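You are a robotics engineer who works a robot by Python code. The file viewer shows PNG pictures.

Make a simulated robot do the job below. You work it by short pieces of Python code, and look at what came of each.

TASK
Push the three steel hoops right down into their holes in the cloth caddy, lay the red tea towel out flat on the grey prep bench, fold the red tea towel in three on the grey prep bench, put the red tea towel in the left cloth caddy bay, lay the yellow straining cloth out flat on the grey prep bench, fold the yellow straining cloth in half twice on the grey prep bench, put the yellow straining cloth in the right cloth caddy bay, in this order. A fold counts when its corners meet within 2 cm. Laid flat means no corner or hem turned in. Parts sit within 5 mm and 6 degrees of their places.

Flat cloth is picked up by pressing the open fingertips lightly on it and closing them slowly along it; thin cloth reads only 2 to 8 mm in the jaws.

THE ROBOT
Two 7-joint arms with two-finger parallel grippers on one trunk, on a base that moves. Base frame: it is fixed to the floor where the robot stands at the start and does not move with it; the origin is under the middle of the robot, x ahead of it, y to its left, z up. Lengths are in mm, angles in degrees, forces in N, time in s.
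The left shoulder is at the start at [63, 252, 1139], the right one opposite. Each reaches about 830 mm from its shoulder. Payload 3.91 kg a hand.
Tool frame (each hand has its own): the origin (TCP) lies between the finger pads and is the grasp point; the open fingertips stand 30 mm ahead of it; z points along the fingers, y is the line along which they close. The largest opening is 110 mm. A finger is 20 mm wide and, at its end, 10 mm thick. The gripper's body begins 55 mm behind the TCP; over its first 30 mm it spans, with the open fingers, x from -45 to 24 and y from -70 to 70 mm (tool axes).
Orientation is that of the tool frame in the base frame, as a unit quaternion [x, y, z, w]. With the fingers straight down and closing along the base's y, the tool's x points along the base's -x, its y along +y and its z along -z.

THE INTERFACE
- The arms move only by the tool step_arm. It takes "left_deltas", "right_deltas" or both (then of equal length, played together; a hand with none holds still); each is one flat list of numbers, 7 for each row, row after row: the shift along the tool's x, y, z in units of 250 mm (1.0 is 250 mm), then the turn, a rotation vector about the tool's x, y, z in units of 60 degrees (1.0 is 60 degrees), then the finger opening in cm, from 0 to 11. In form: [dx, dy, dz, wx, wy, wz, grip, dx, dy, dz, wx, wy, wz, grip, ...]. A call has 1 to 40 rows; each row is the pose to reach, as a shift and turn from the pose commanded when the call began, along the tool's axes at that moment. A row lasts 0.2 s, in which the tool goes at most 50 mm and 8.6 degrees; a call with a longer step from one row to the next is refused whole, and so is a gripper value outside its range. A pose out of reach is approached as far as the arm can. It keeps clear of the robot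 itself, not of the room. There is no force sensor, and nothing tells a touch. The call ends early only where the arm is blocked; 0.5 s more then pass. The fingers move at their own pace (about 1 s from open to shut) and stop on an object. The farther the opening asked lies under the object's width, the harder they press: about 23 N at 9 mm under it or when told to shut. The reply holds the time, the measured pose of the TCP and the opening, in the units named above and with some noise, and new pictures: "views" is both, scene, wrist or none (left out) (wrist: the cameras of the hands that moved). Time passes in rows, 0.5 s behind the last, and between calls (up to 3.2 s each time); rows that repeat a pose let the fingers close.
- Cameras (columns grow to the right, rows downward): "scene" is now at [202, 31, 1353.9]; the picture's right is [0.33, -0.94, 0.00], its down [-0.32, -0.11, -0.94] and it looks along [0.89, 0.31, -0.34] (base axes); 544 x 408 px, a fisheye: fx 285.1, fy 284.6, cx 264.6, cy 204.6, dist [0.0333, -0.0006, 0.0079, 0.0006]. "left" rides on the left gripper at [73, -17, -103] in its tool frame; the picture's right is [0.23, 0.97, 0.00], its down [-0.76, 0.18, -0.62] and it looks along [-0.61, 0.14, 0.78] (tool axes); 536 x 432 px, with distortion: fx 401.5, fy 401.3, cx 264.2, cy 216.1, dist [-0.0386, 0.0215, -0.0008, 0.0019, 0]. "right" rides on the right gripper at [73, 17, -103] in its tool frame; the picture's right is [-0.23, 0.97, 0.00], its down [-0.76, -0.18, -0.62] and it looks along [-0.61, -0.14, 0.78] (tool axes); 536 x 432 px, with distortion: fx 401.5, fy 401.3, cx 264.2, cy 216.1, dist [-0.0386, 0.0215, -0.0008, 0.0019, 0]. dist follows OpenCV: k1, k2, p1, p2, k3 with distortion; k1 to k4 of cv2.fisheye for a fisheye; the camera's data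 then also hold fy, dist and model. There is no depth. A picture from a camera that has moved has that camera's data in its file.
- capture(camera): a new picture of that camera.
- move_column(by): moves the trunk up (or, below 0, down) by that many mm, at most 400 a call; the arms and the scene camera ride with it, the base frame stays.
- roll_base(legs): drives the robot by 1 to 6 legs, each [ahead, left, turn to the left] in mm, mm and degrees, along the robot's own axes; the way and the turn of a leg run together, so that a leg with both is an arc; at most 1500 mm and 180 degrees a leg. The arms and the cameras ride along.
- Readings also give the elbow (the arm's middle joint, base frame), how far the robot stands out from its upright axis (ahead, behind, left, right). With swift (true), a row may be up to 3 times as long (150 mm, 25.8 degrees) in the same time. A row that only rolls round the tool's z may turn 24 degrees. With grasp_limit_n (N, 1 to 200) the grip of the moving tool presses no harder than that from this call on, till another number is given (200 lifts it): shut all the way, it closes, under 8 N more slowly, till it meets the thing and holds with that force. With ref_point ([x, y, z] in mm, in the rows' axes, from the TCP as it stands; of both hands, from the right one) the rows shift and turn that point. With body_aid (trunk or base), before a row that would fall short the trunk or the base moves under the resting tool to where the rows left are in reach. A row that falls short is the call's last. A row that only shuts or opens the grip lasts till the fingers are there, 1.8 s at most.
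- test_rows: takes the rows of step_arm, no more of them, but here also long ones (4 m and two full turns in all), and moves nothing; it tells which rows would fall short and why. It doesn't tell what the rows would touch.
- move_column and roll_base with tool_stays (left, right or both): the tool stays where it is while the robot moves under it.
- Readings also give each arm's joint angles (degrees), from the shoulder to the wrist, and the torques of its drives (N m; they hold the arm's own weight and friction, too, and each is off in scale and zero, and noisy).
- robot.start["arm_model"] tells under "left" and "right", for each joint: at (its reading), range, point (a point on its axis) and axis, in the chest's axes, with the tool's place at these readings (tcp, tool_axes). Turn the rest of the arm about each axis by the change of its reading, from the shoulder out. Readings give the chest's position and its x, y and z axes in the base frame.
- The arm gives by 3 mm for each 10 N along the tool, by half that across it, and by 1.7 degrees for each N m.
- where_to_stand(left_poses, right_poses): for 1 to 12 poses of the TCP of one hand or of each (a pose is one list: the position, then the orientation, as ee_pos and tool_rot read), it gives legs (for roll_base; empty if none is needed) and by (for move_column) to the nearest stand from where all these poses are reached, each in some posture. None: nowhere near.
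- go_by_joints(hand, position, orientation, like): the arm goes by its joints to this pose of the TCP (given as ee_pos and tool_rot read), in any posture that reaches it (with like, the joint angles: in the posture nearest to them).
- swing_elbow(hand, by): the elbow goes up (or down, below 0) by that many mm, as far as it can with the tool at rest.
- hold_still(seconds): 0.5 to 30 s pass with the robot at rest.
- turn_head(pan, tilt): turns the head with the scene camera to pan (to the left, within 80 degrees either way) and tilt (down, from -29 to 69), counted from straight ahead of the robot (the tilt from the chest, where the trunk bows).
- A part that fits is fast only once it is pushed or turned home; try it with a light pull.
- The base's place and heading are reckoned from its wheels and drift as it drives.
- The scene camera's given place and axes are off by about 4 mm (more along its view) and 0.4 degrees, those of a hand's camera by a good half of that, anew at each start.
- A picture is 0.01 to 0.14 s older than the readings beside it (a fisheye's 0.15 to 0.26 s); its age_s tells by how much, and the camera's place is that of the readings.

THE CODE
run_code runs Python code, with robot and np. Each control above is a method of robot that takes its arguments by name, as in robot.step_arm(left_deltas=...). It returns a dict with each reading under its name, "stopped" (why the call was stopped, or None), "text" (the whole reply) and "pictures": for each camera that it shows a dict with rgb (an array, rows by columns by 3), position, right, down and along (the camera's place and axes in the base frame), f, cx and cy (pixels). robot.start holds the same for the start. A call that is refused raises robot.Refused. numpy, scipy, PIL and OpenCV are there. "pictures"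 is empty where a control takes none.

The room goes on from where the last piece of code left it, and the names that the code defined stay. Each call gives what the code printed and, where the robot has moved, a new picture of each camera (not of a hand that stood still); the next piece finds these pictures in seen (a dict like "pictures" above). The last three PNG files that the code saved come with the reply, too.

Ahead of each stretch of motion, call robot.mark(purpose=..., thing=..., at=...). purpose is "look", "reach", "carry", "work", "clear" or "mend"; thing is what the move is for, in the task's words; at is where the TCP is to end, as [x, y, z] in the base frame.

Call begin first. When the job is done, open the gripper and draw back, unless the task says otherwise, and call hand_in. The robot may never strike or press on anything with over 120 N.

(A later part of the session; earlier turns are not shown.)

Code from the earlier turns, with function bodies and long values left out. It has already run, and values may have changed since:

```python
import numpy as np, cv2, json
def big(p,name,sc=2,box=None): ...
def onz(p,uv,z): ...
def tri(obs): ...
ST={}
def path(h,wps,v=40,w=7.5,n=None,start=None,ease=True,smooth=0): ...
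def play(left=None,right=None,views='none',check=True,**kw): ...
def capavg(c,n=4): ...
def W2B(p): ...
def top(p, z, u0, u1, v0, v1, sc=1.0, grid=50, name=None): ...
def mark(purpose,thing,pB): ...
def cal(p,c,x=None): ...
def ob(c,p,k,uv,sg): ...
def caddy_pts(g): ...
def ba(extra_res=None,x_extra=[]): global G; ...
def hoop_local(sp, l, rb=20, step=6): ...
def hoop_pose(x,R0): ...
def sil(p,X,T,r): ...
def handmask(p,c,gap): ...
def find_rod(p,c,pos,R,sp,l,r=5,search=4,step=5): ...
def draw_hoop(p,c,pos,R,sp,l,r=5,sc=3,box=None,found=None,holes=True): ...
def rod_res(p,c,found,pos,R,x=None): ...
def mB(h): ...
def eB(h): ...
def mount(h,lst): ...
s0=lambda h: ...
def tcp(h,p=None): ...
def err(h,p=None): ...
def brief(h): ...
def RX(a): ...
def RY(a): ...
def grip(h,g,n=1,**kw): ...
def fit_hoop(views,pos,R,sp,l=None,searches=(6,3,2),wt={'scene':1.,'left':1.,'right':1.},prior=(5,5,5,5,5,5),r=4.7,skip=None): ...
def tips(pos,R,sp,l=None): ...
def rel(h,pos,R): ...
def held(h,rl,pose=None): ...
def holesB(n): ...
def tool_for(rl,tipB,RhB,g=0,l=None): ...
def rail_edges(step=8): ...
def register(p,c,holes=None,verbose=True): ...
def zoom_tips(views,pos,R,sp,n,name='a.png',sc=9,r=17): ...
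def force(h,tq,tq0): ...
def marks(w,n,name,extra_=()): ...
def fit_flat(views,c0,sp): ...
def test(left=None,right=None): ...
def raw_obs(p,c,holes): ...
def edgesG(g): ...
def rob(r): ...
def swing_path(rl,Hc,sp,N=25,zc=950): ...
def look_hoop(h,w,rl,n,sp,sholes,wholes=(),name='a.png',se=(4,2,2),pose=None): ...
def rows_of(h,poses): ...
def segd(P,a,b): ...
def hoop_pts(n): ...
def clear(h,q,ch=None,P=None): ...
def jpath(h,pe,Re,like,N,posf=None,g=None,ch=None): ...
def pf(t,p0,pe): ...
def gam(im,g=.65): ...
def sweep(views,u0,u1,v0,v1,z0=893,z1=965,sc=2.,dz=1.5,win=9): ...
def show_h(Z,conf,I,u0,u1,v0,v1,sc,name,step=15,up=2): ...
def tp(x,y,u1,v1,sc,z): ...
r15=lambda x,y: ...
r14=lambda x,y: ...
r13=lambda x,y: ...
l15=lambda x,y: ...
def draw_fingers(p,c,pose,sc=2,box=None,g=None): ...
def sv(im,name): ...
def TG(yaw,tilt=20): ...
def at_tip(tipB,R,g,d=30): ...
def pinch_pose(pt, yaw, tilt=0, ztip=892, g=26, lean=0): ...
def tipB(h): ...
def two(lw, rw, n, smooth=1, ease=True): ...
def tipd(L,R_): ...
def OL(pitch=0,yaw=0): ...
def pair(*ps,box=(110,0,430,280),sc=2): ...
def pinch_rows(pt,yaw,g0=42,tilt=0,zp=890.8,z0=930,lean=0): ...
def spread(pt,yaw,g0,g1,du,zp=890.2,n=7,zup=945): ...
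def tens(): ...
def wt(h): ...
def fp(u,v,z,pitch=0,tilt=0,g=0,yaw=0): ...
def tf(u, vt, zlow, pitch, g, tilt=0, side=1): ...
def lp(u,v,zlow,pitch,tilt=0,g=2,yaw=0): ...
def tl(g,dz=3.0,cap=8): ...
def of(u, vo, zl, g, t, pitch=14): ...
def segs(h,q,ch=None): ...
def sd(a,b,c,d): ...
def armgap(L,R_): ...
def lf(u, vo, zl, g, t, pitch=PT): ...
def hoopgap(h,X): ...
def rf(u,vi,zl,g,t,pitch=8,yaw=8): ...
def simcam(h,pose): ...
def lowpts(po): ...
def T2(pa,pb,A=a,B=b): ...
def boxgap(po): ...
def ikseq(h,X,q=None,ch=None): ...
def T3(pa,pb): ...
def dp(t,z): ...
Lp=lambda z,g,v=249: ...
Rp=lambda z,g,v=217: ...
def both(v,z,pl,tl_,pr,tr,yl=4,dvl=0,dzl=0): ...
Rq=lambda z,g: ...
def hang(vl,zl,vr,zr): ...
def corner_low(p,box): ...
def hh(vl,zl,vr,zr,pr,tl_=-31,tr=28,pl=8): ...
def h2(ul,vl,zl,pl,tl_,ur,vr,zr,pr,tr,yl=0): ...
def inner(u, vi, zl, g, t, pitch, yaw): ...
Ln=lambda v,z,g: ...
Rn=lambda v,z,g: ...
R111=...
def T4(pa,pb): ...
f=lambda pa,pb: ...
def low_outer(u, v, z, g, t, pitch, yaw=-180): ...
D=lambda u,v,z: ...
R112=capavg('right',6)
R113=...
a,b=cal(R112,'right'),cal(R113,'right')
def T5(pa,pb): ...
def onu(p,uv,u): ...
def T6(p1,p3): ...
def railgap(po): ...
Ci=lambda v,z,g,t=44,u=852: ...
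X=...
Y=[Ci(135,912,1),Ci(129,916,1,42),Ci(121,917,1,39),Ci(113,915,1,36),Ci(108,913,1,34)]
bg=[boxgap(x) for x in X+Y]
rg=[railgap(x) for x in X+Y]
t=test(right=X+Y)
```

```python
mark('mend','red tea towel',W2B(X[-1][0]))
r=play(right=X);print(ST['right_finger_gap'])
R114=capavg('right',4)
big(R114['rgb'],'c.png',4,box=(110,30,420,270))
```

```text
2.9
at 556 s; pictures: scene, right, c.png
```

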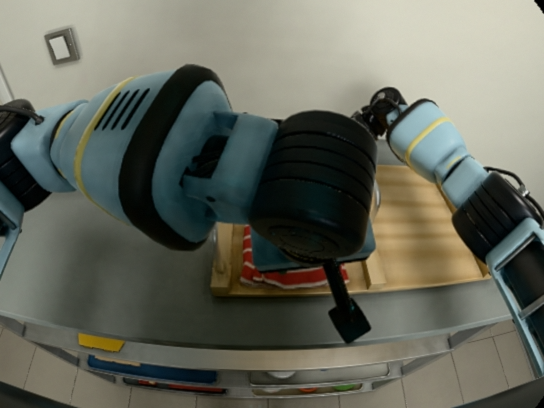

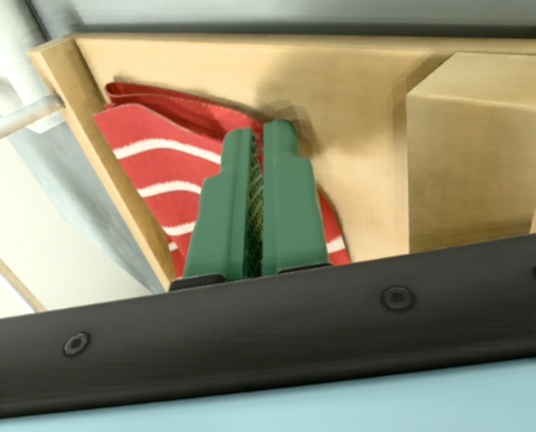

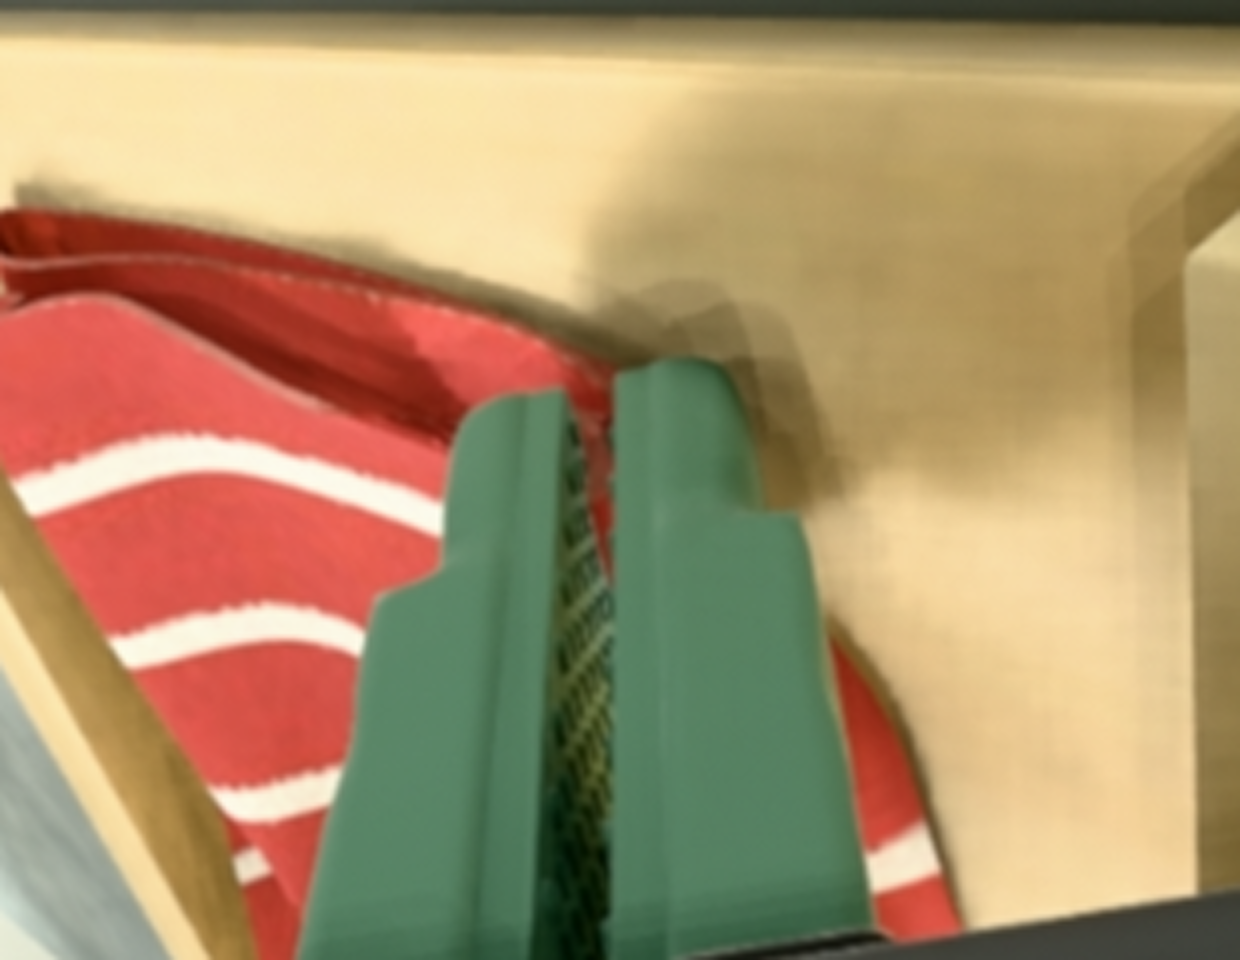

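```python
mark('mend','red tea towel',W2B(Y[-1][0]))
r=play(right=Y);print(ST['right_finger_gap'])
R115=capavg('right',4)
big(R115['rgb'],'c.png',4,box=(90,30,420,270))
```

```text
3.0
at 557 s; pictures: scene, right, c.png
```

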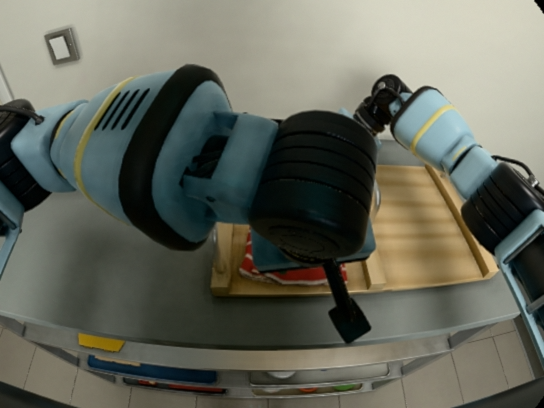

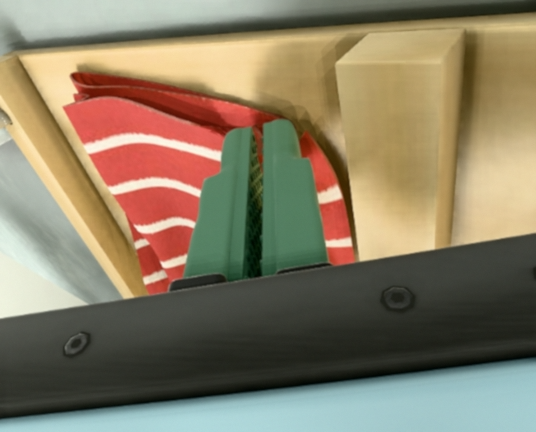

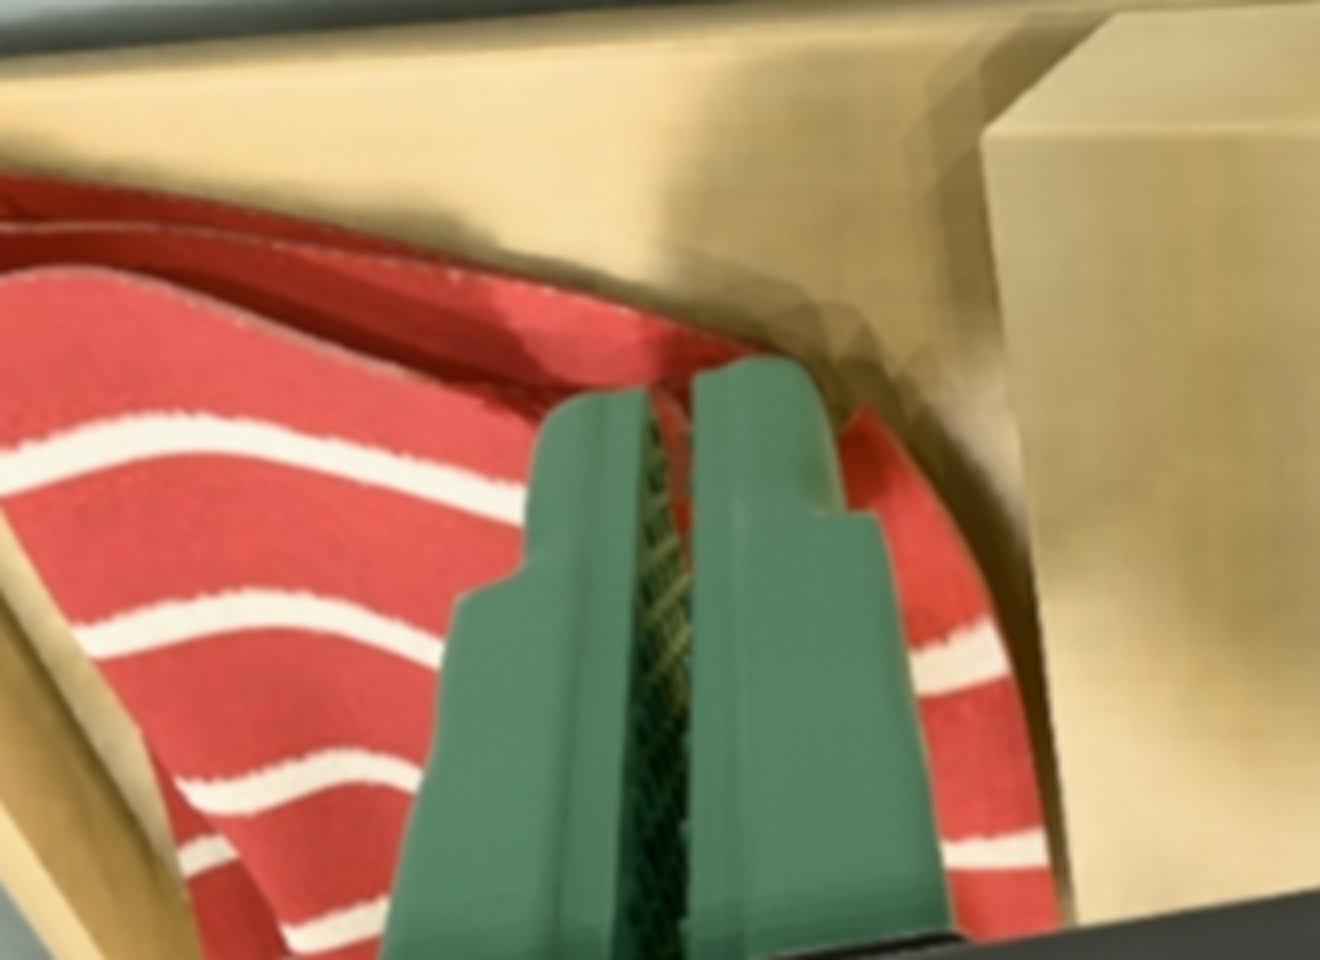

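```python
c=cal(R115,'right');c4=cal(R114,'right')
print('A',W2B(onz(c,(72,76),909)).round(),'before',W2B(onz(c4,(106,87),909)).round(),'flap',W2B(onz(c,(75,96),916)).round(),'fin',W2B(onz(c,(63,106),926)).round())
print('corner',[W2B(onz(c,np.array((865,408))/4+[90,30],z)).round().tolist() for z in(902,908,914)],'edge s1',W2B(onz(c,np.array((1000,645))/4+[90,30],905)).round(),'s2',W2B(onz(c,np.array((1045,848))/4+[90,30],903)).round())
top(c,908,780,900,60,300,4,10,'b.png');L115=capavg('left',4);big(gam(L115['rgb'],.8),'a.png',2)
```

```text
A [876. 230. 909.] before [864. 258. 909.] flap [868. 223. 916.] fin [868. 220. 926.]
corner [[851.0, 99.0, 902.0], [855.0, 95.0, 908.0], [859.0, 91.0, 914.0]] edge s1 [828.  87. 905.] s2 [799.  86. 903.]
at 557 s; pictures: b.png, a.png
```

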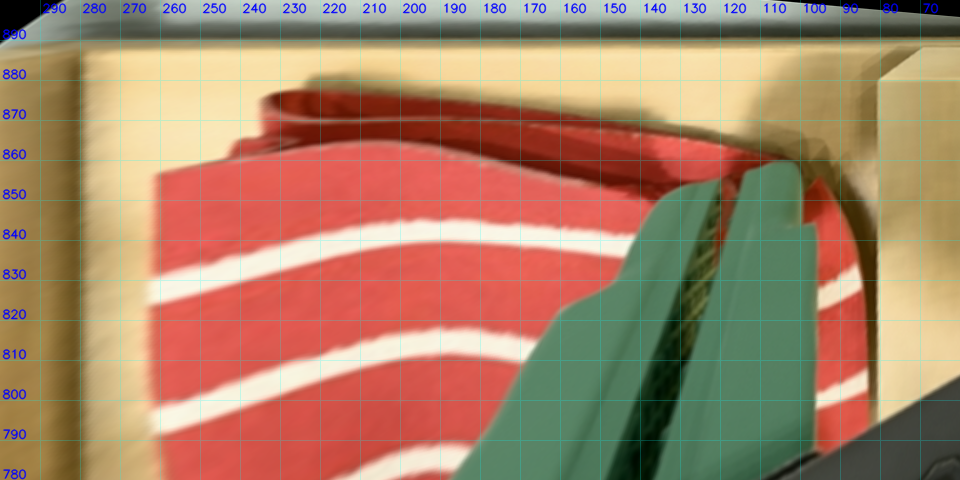

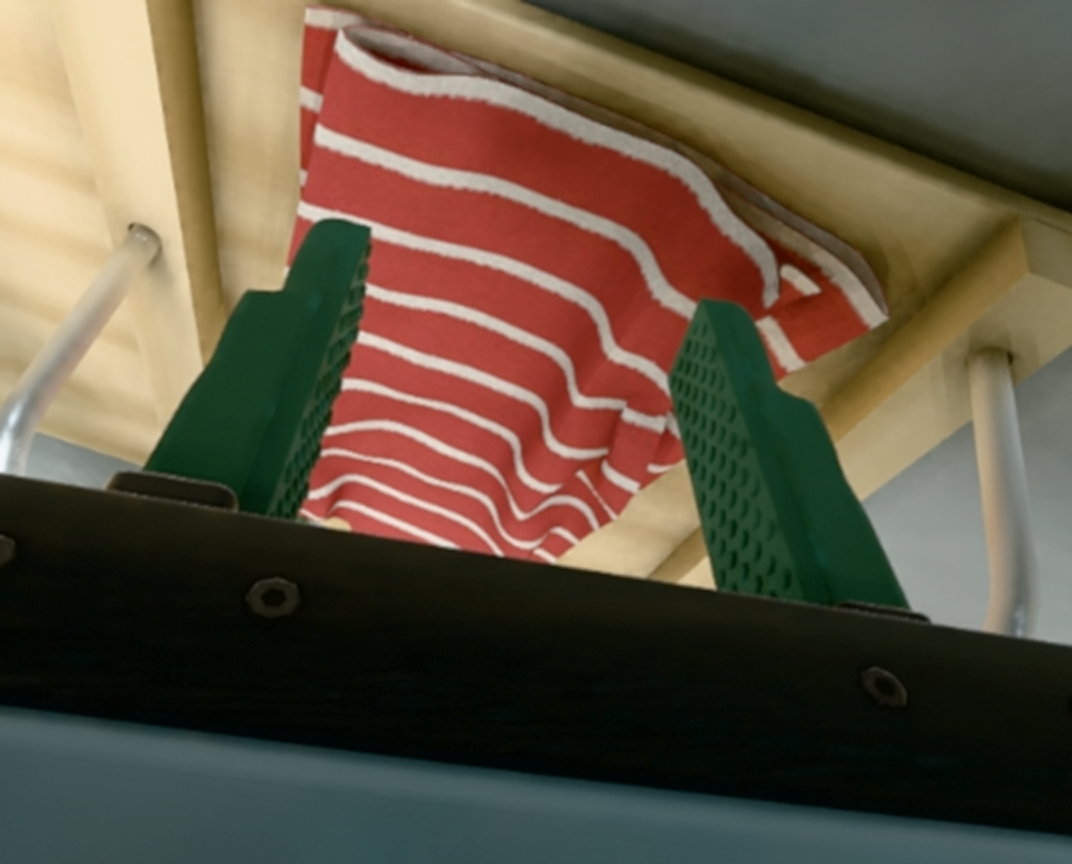

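```python
X=[Ci(107,911,1,34)]+[Ci(107,911,g,34) for g in(6,12,18)]+[Ci(103,916,18,32),Ci(98,926,20,32)]
X+=path('right',[fp(866,104,958,5,32,56,-180)],n=3,start=X[-1])
bg=[boxgap(x) for x in X];rg=[railgap(x) for x in X];t=test(right=X);print(bg,rg,t)
if min(bg)>=8 and min(rg)>=4:
    mark('clear','red tea towel',W2B(X[-1][0]))
    r=play(right=X)
    R116=capavg('right',6)
    big(R116['rgb'],'c.png',4,box=(110,30,420,270))
```

```text
[13, 13, 13, 13, 15, 15, 16, 21, 24] [5, 5, 5, 5, 9, 14, 15, 12, 15] every row is in reach
at 559 s; pictures: scene, right, c.png
```

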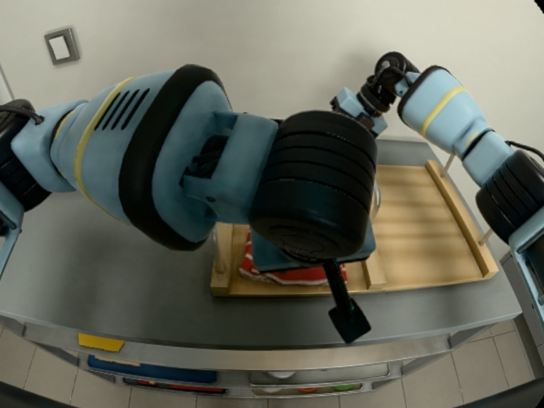

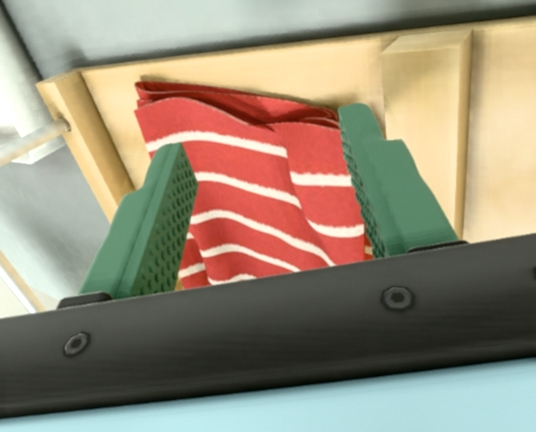

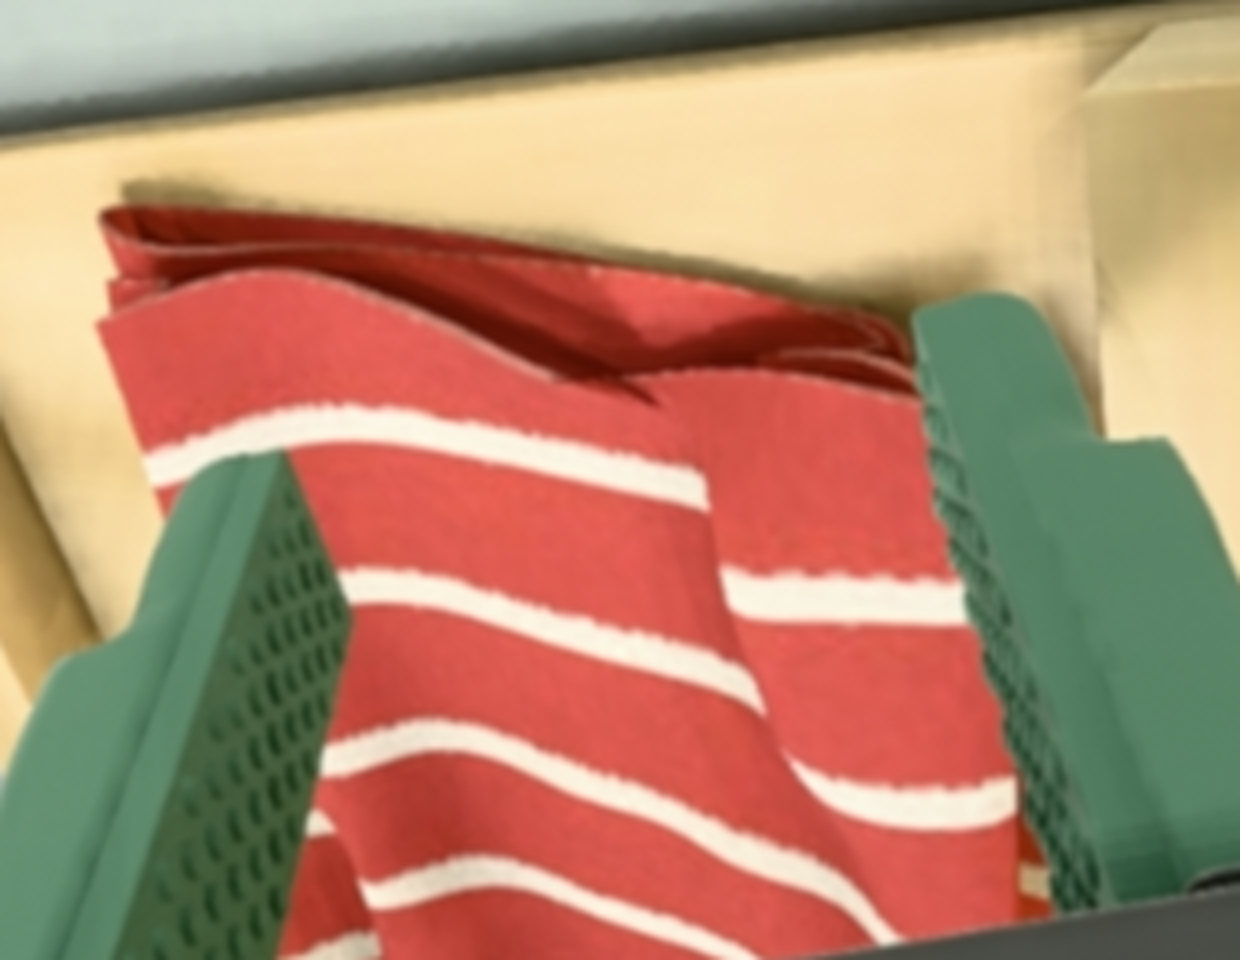

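```python
c=cal(L115,'left')
for z in(906,912,920): print(z,[W2B(onz(c,np.array(p)/2,z)).round().tolist() for p in((820,290),(888,318),(770,303),(782,268),(305,7),(337,42))])
L=path('left',[fp(586,236,940,32,2,34,10)],n=6)
R_=path('right',[fp(868,78,980,6,30,60,-180)],n=4)
ag=armgap(L,R_);t=test(L,R_);bg=[boxgap(x) for x in L+R_];print(ag,t,bg)
if 'every' in t and min(a for a,b in ag)>10 and min(bg)>10:
    mark('mend','red tea towel',W2B(L[-1][0]))
    r=play(L,R_)
    R117=capavg('right',6);L117=capavg('left',6)
    big(gam(L117['rgb'],.8),'a.png',2);big(R117['rgb'],'c.png',4,box=(110,30,420,270))
```

```text
906 [[598.0, 262.0, 906.0], [598.0, 285.0, 906.0], [609.0, 252.0, 906.0], [595.0, 248.0, 906.0], [569.0, 104.0, 906.0], [576.0, 113.0, 906.0]]
912 [[593.0, 259.0, 912.0], [593.0, 282.0, 912.0], [603.0, 250.0, 912.0], [590.0, 246.0, 912.0], [565.0, 107.0, 912.0], [572.0, 115.0, 912.0]]
920 [[586.0, 255.0, 920.0], [587.0, 277.0, 920.0], [596.0, 246.0, 920.0], [583.0, 243.0, 920.0], [560.0, 110.0, 920.0], [566.0, 118.0, 920.0]]
[(128, 0), (143, 0), (159, 0), (166, 0), (169, 0), (171, 0)] every row is in reach [65, 54, 44, 34, 27, 24, 27, 34, 43, 47]
at 561 s; pictures: scene, right, left, a.png, c.png
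```

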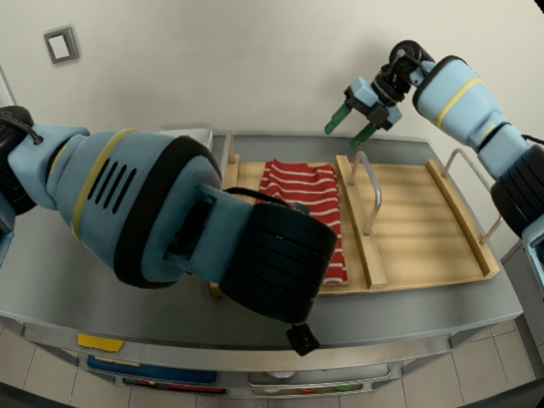

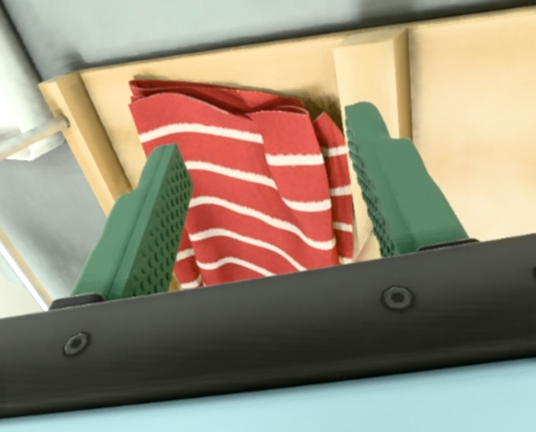

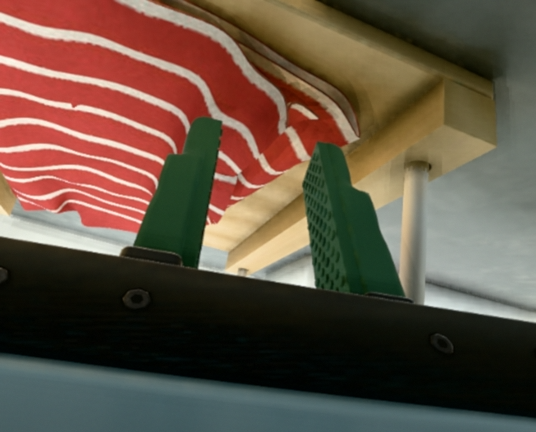

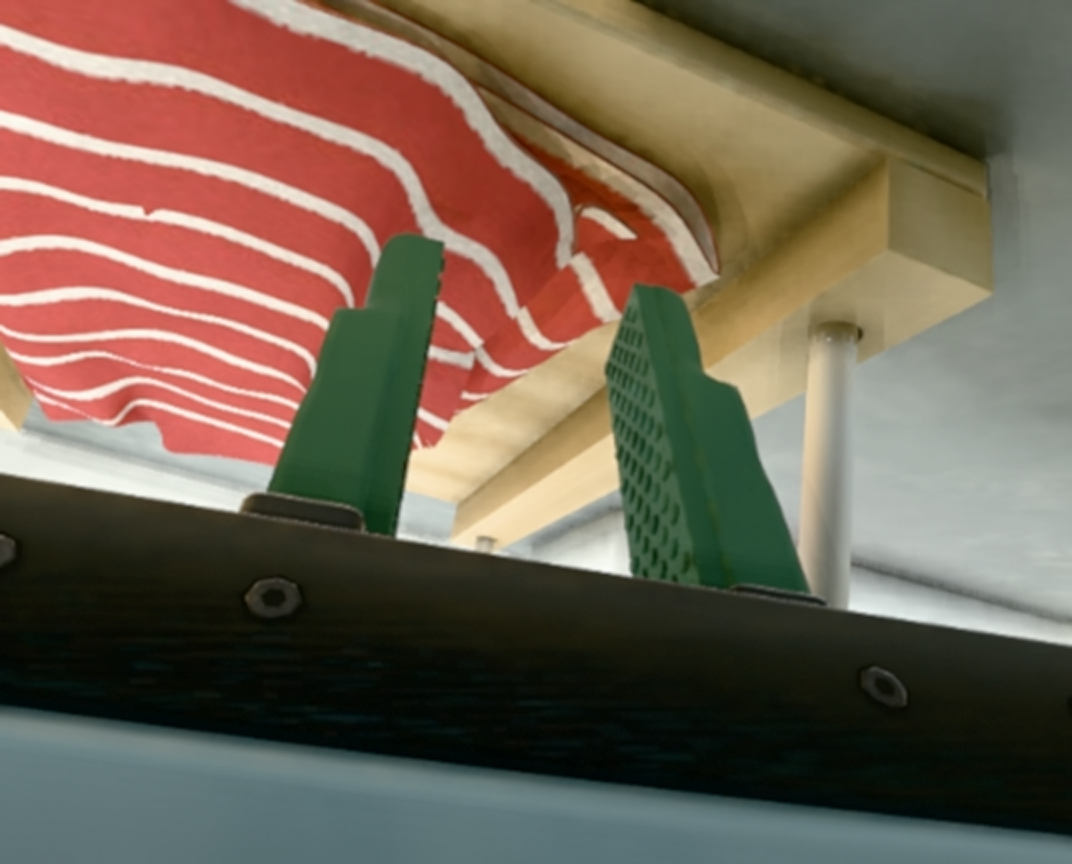

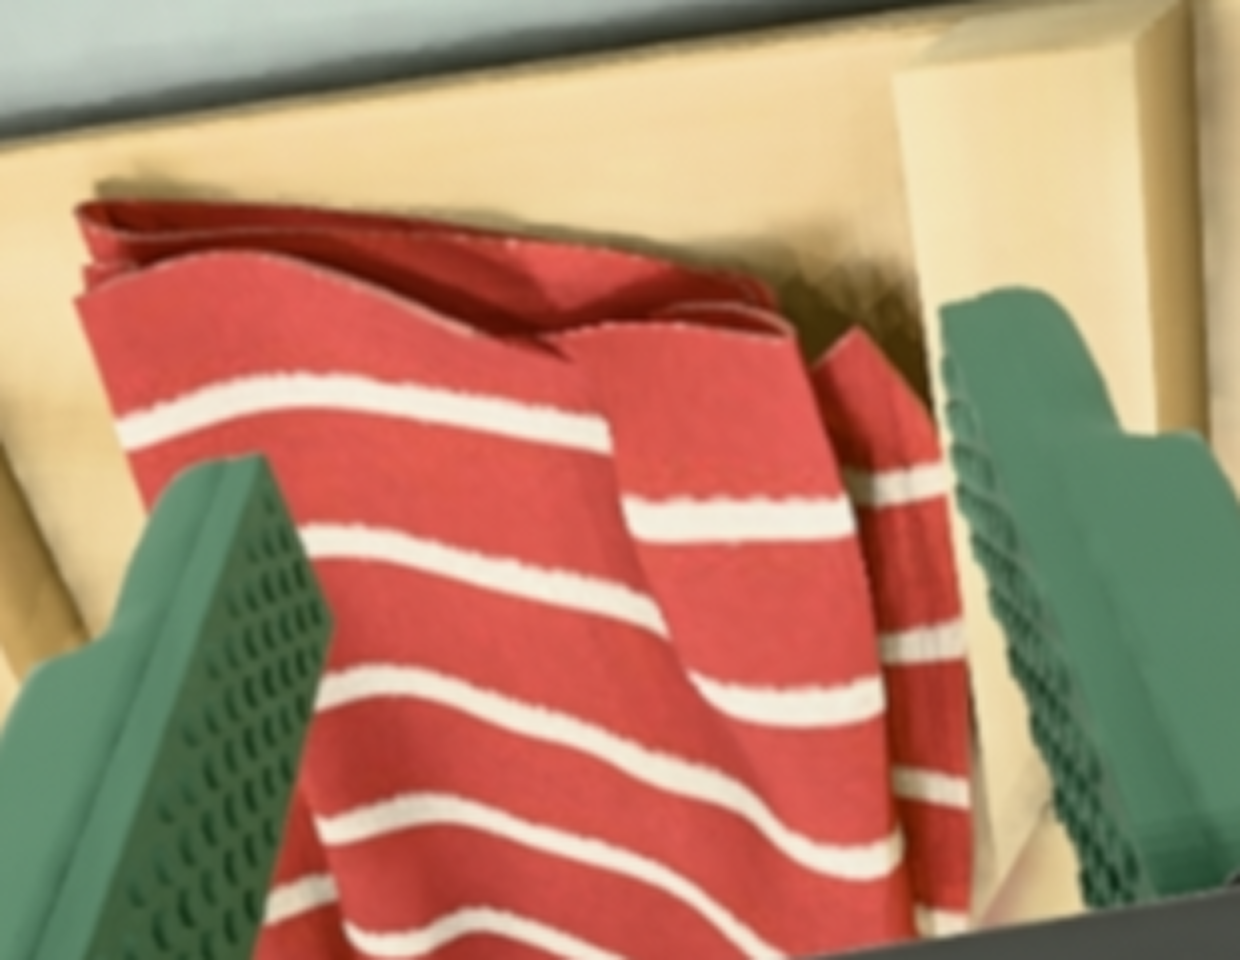

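```python
a,b=cal(R116,'right'),cal(R117,'right')
print('A',T5((100,213),(76,207)),'flap',T5((110,281),(83,266)),'pleat inner',T5((762,362),(650,320)))
for z in(905,912,920): print(z,[W2B(onz(b,np.array(p)/4+[110,30],z)).round().tolist() for p in((857,327),(793,335),(740,307),(775,300),(940,480),(76,207),(83,266))])
print('corner w/115',W2B(tri([(cal(R115,'right'),np.array((865,408))/4+[90,30]),(b,np.array((857,327))/4+[110,30])])[0]).round(1),W2B(b['position']).round())
a2,b2=cal(L115,'left'),cal(L117,'left')
f=lambda pa,pb:T2(pa,pb,a2,b2)
print('near top corner',f((821,290),(637,237)),'A',f((888,318),(719,275)),'fin',f((769,304),(562,268)),'valley',f((783,267),(583,207)))
```

```text
A ([876.7, 233.9, 904.5], [[-1.2, -0.3], [1.0, 0.2]]) flap ([869.2, 226.1, 913.5], [[-1.5, -0.3], [1.4, 0.2]]) pleat inner ([859.6, 111.2, 919.5], [[-1.4, 1.2], [1.2, -1.1]])
905 [[852.0, 90.0, 905.0], [851.0, 100.0, 905.0], [855.0, 107.0, 905.0], [856.0, 101.0, 905.0], [830.0, 81.0, 905.0], [877.0, 234.0, 905.0], [867.0, 239.0, 905.0]]
912 [[854.0, 86.0, 912.0], [854.0, 96.0, 912.0], [858.0, 103.0, 912.0], [858.0, 97.0, 912.0], [833.0, 78.0, 912.0], [879.0, 225.0, 912.0], [869.0, 229.0, 912.0]]
920 [[858.0, 82.0, 920.0], [857.0, 91.0, 920.0], [861.0, 98.0, 920.0], [861.0, 93.0, 920.0], [837.0, 74.0, 920.0], [881.0, 215.0, 920.0], [871.0, 219.0, 920.0]]
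corner w/115 [855.8  89.8 911.3] [ 925.   -5. 1090.]
near top corner (array([594., 260., 910.]), [[-1.4, -0.8], [1.6, 1.2]]) A (array([593., 281., 912.]), [[-1.6, -0.7], [1.8, 1.0]]) fin (array([591., 243., 926.]), [[-1.0, -0.7], [1.2, 1.0]]) valley (array([590., 245., 911.]), [[-1.8, -1.4], [2.2, 2.0]])
at 561 s; pictures: none, as the robot has not moved
```

```python
def outer(u,vo,zl,g,t,pitch,yaw):
    # the +v finger's pad-side lowest (near) corner at (u,vo,zl)
    R=RX(t)*OL(pitch,yaw);y=R.apply([0,1,0]);y=y*np.sign(y[1]);x=R.apply([1,0,0]);x=x*np.sign(x[0])
    return at_tip(np.array([u,vo,zl])-y*g/2+x*10,R,g)
for pl,yw in((36,12),(40,12),(40,16)):
    print(pl,yw,[boxgap(outer(598-s*np.sin(np.radians(yw)),248+s,902,24+s,0,pl,yw)) for s in(0,18)])
O=lambda s,z: outer(599-s*.2,248+s,z,24+s,0,40,12)
X=path('left',[O(0,928)],n=3,ease=False)+[O(0,z) for z in(918,909,903.5,902,902)]+[O(s,902) for s in(4,9,14,18,18)]+[O(18,z) for z in(906,916,930)]
print([boxgap(x) for x in X],test(left=X))
```

```text
36 12 [1, 3]
40 12 [6, 7]
40 16 [8, 9]
[19, 15, 10, 4, 7, 5, 5, 5, 5, 5, 6, 6, 6, 8, 5, 14] every row is in reach
at 561 s; pictures: scene
```

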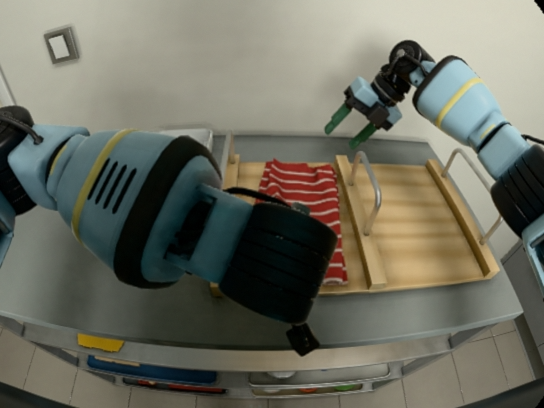

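```python
O=lambda s,z,du=0: outer(599-s*.2+du,248+s,z,24+s,0,46,12)
X=path('left',[O(0,924,-12)],n=3,ease=False)+[O(0,916,-5),O(0,909,-1)]+[O(0,z) for z in(903.5,902,902)]+[O(s,902) for s in(4,9,14,18,18)]+[O(18,906,-2),O(18,915,-9),O(18,930,-20)]
X+=path('left',[fp(572,228,955,32,0,50,8)],n=3,start=X[-1])
bg=[boxgap(x) for x in X];t=test(left=X);print(bg,t,[round(W2B(x[0]+x[1].apply([73,-17,-103]))[2]) for x in X])
if min(bg)>=9 and 'every' in t:
    mark('mend','red tea towel',W2B(X[12][0]))
    r=play(left=X)
    L118=capavg('left',6);big(gam(L118['rgb'],.8),'a.png',2)
```

```text
[23, 24, 26, 19, 16, 14, 14, 14, 14, 14, 15, 14, 14, 14, 14, 14, 18, 27, 31] every row is in reach [1002, 990, 976, 968, 961, 956, 954, 954, 955, 955, 955, 956, 956, 960, 969, 984, 996, 1019, 1031]
at 565 s; pictures: scene, left, a.png
```

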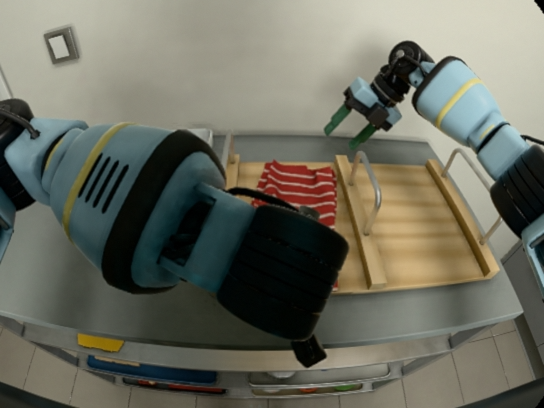

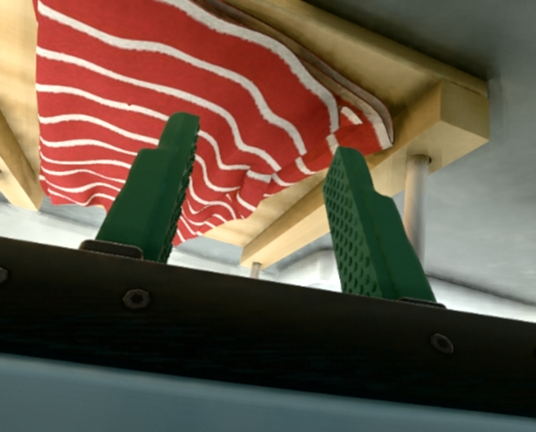

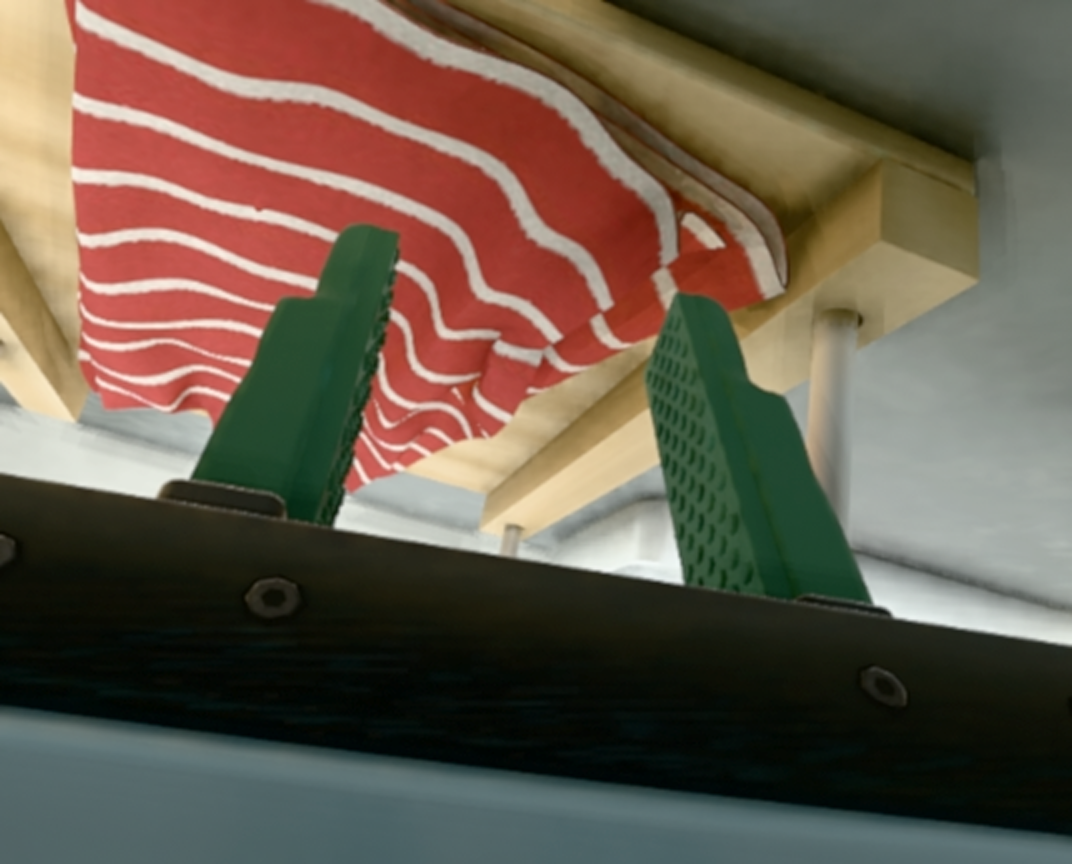

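```python
c=cal(L118,'left')
for z in(908,912,918): print(z,[W2B(onz(c,np.array(p)/2,z)).round().tolist() for p in((725,245),(788,283),(775,298),(686,212),(668,264))])
big(gam(L118['rgb'],.8),'a.png',8,box=(290,70,420,170));big(gam(L117['rgb'],.8),'b.png',8,box=(250,70,380,170))
R118=capavg('right',4);big(R118['rgb'],'c.png',3,box=(110,30,420,300))
```

```text
908 [[593.0, 277.0, 908.0], [598.0, 299.0, 908.0], [606.0, 300.0, 908.0], [587.0, 262.0, 908.0], [608.0, 269.0, 908.0]]
912 [[588.0, 274.0, 912.0], [593.0, 296.0, 912.0], [601.0, 297.0, 912.0], [582.0, 260.0, 912.0], [603.0, 267.0, 912.0]]
918 [[580.0, 270.0, 918.0], [585.0, 291.0, 918.0], [592.0, 292.0, 918.0], [575.0, 257.0, 918.0], [595.0, 263.0, 918.0]]
at 565 s; pictures: a.png, b.png, c.png
```

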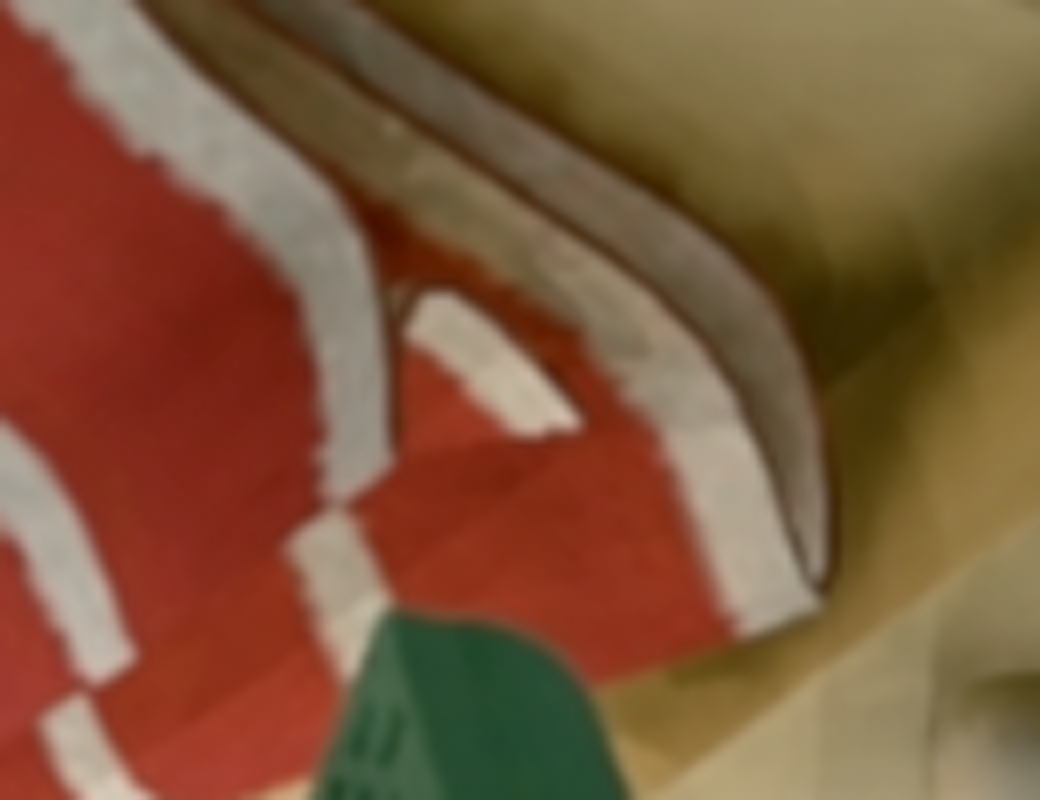

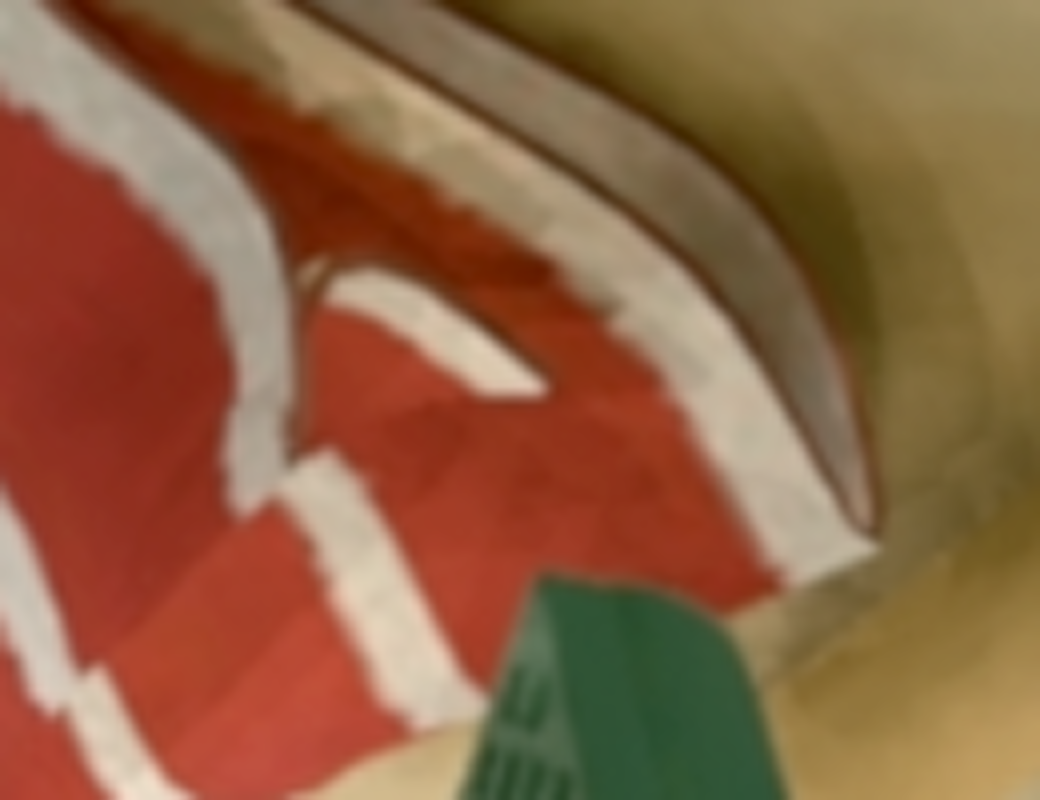

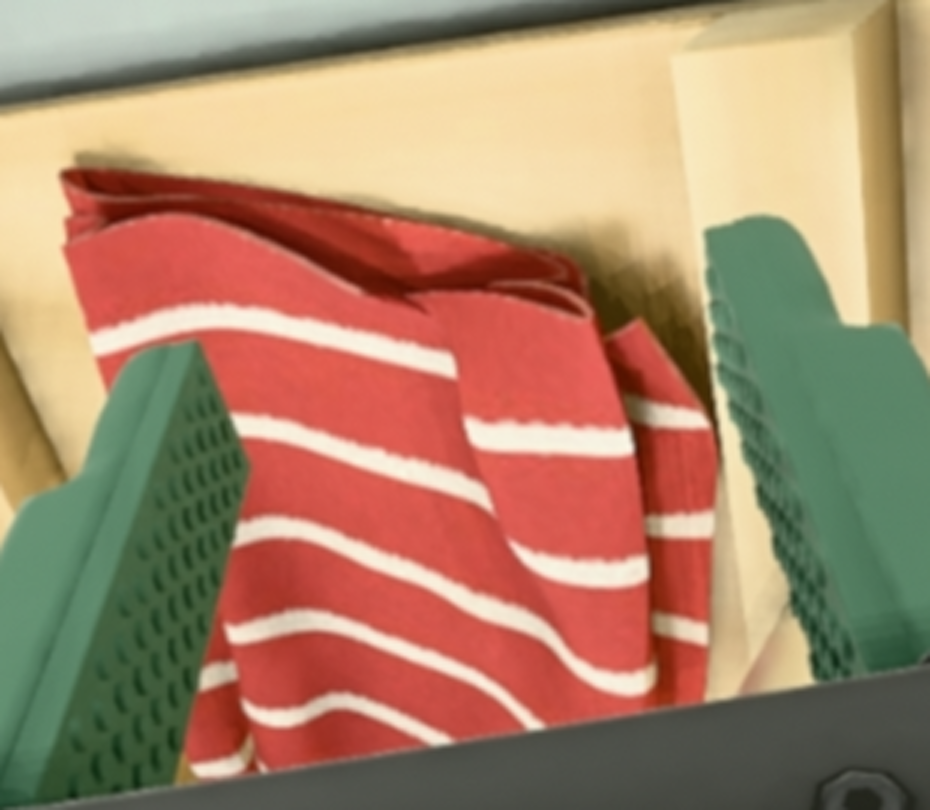

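```python
O=lambda vo,g,z,du=0: outer(596+du,vo,z,g,0,48,0)
X=path('left',[O(264,28,926,-14)],n=4,ease=False)+[O(266,28,917,-6),O(266,28,910,-1),O(264,26,904),O(263,25,901.5),O(263,25,901.3)]
X+=[O(263-38*t,25,901.3,-3*t) for t in(.08,.3,.52,.74,.94,1)]+[O(225+s,25+s,901.3,-3) for s in(4,9,14,19,19)]+[O(244,44,905,-5),O(244,44,914,-12),O(244,44,928,-22)]
X+=path('left',[fp(566,205,960,28,-2,56,4)],n=4,start=X[-1])
bg=[boxgap(x) for x in X];t=test(left=X);print(bg,t)
if min(bg)>=8 and 'every' in t:
    mark('mend','red tea towel',W2B(X[19][0]))
    r=play(left=X)
    L119=capavg('left',6);big(gam(L119['rgb'],.8),'a.png',2)
    R119=capavg('right',4);big(R119['rgb'],'c.png',3,box=(110,30,420,300))
```

```text
[28, 25, 22, 19, 17, 14, 15, 14, 14, 14, 15, 16, 20, 25, 27, 26, 24, 22, 21, 21, 23, 28, 39, 40, 43, 47, 50] every row is in reach
at 571 s; pictures: scene, left, a.png, c.png
```

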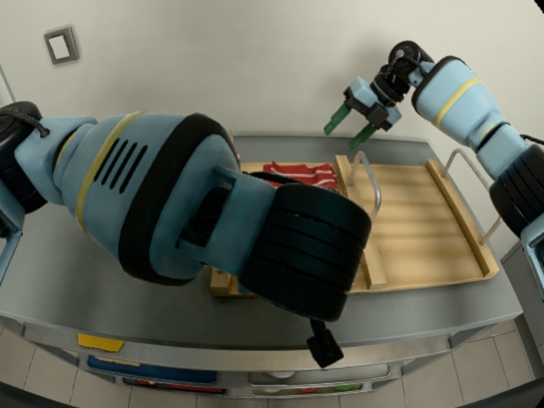

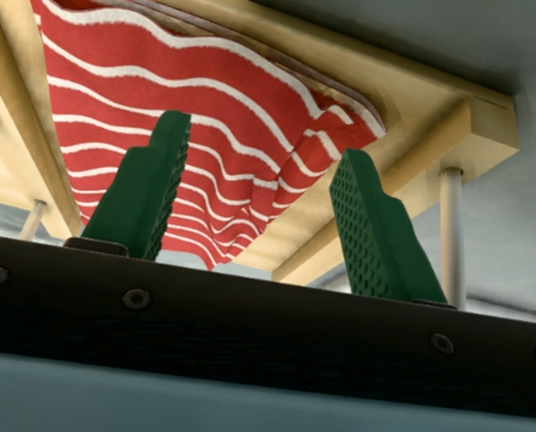

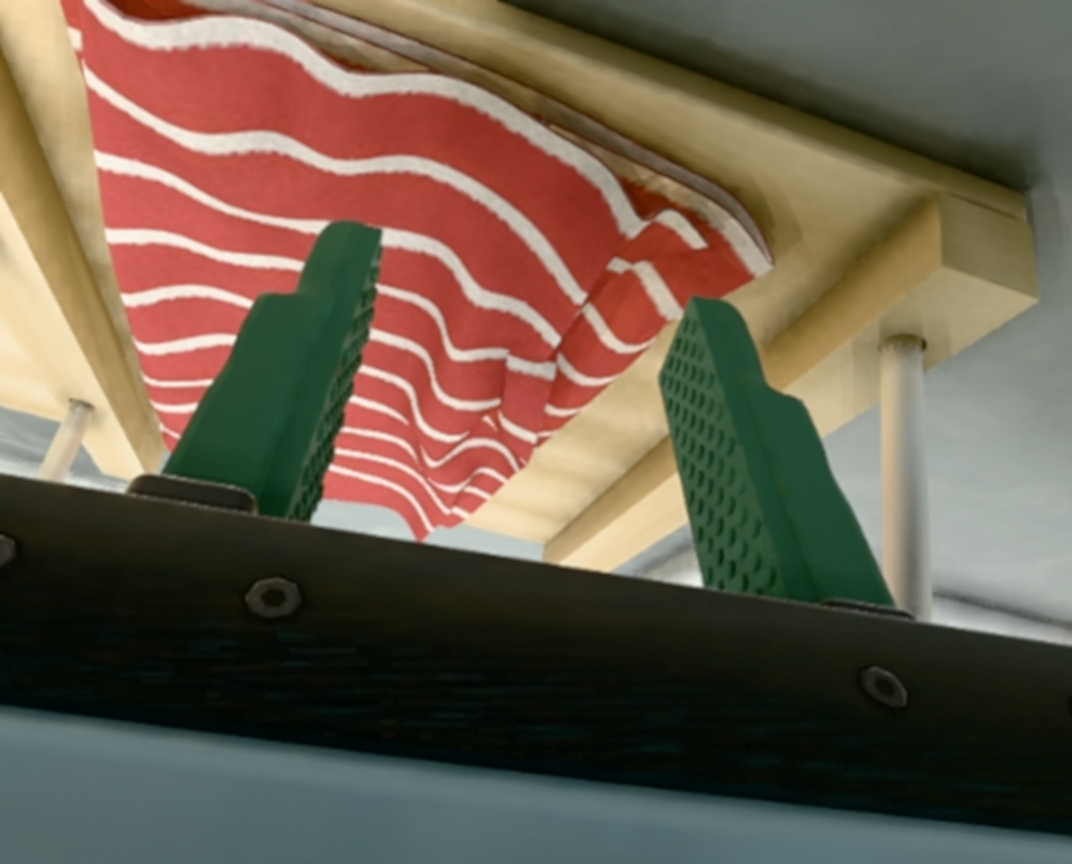

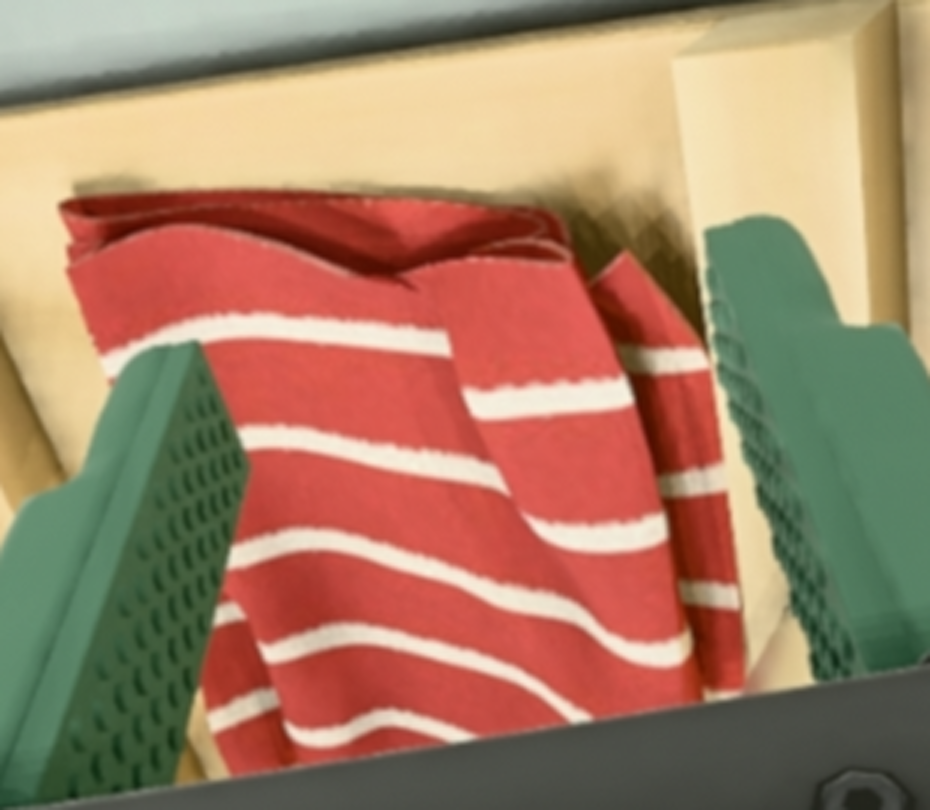

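```python
c=cal(L119,'left')
for z in(906,910,914,918): print(z,[W2B(onz(c,np.array(p)/2,z)).round().tolist() for p in((708,246),(772,264),(665,210),(640,228),(82,45),(68,35))])
big(gam(L119['rgb'],.8),'a.png',8,box=(280,65,410,165))
```

```text
906 [[593.0, 254.0, 906.0], [591.0, 272.0, 906.0], [585.0, 238.0, 906.0], [594.0, 235.0, 906.0], [593.0, 97.0, 906.0], [592.0, 94.0, 906.0]]
910 [[588.0, 252.0, 910.0], [587.0, 269.0, 910.0], [581.0, 237.0, 910.0], [590.0, 234.0, 910.0], [589.0, 99.0, 910.0], [587.0, 97.0, 910.0]]
914 [[584.0, 250.0, 914.0], [582.0, 267.0, 914.0], [577.0, 235.0, 914.0], [585.0, 233.0, 914.0], [584.0, 102.0, 914.0], [583.0, 99.0, 914.0]]
918 [[579.0, 248.0, 918.0], [578.0, 264.0, 918.0], [572.0, 234.0, 918.0], [581.0, 231.0, 918.0], [580.0, 105.0, 918.0], [578.0, 102.0, 918.0]]
at 571 s; pictures: a.png
```

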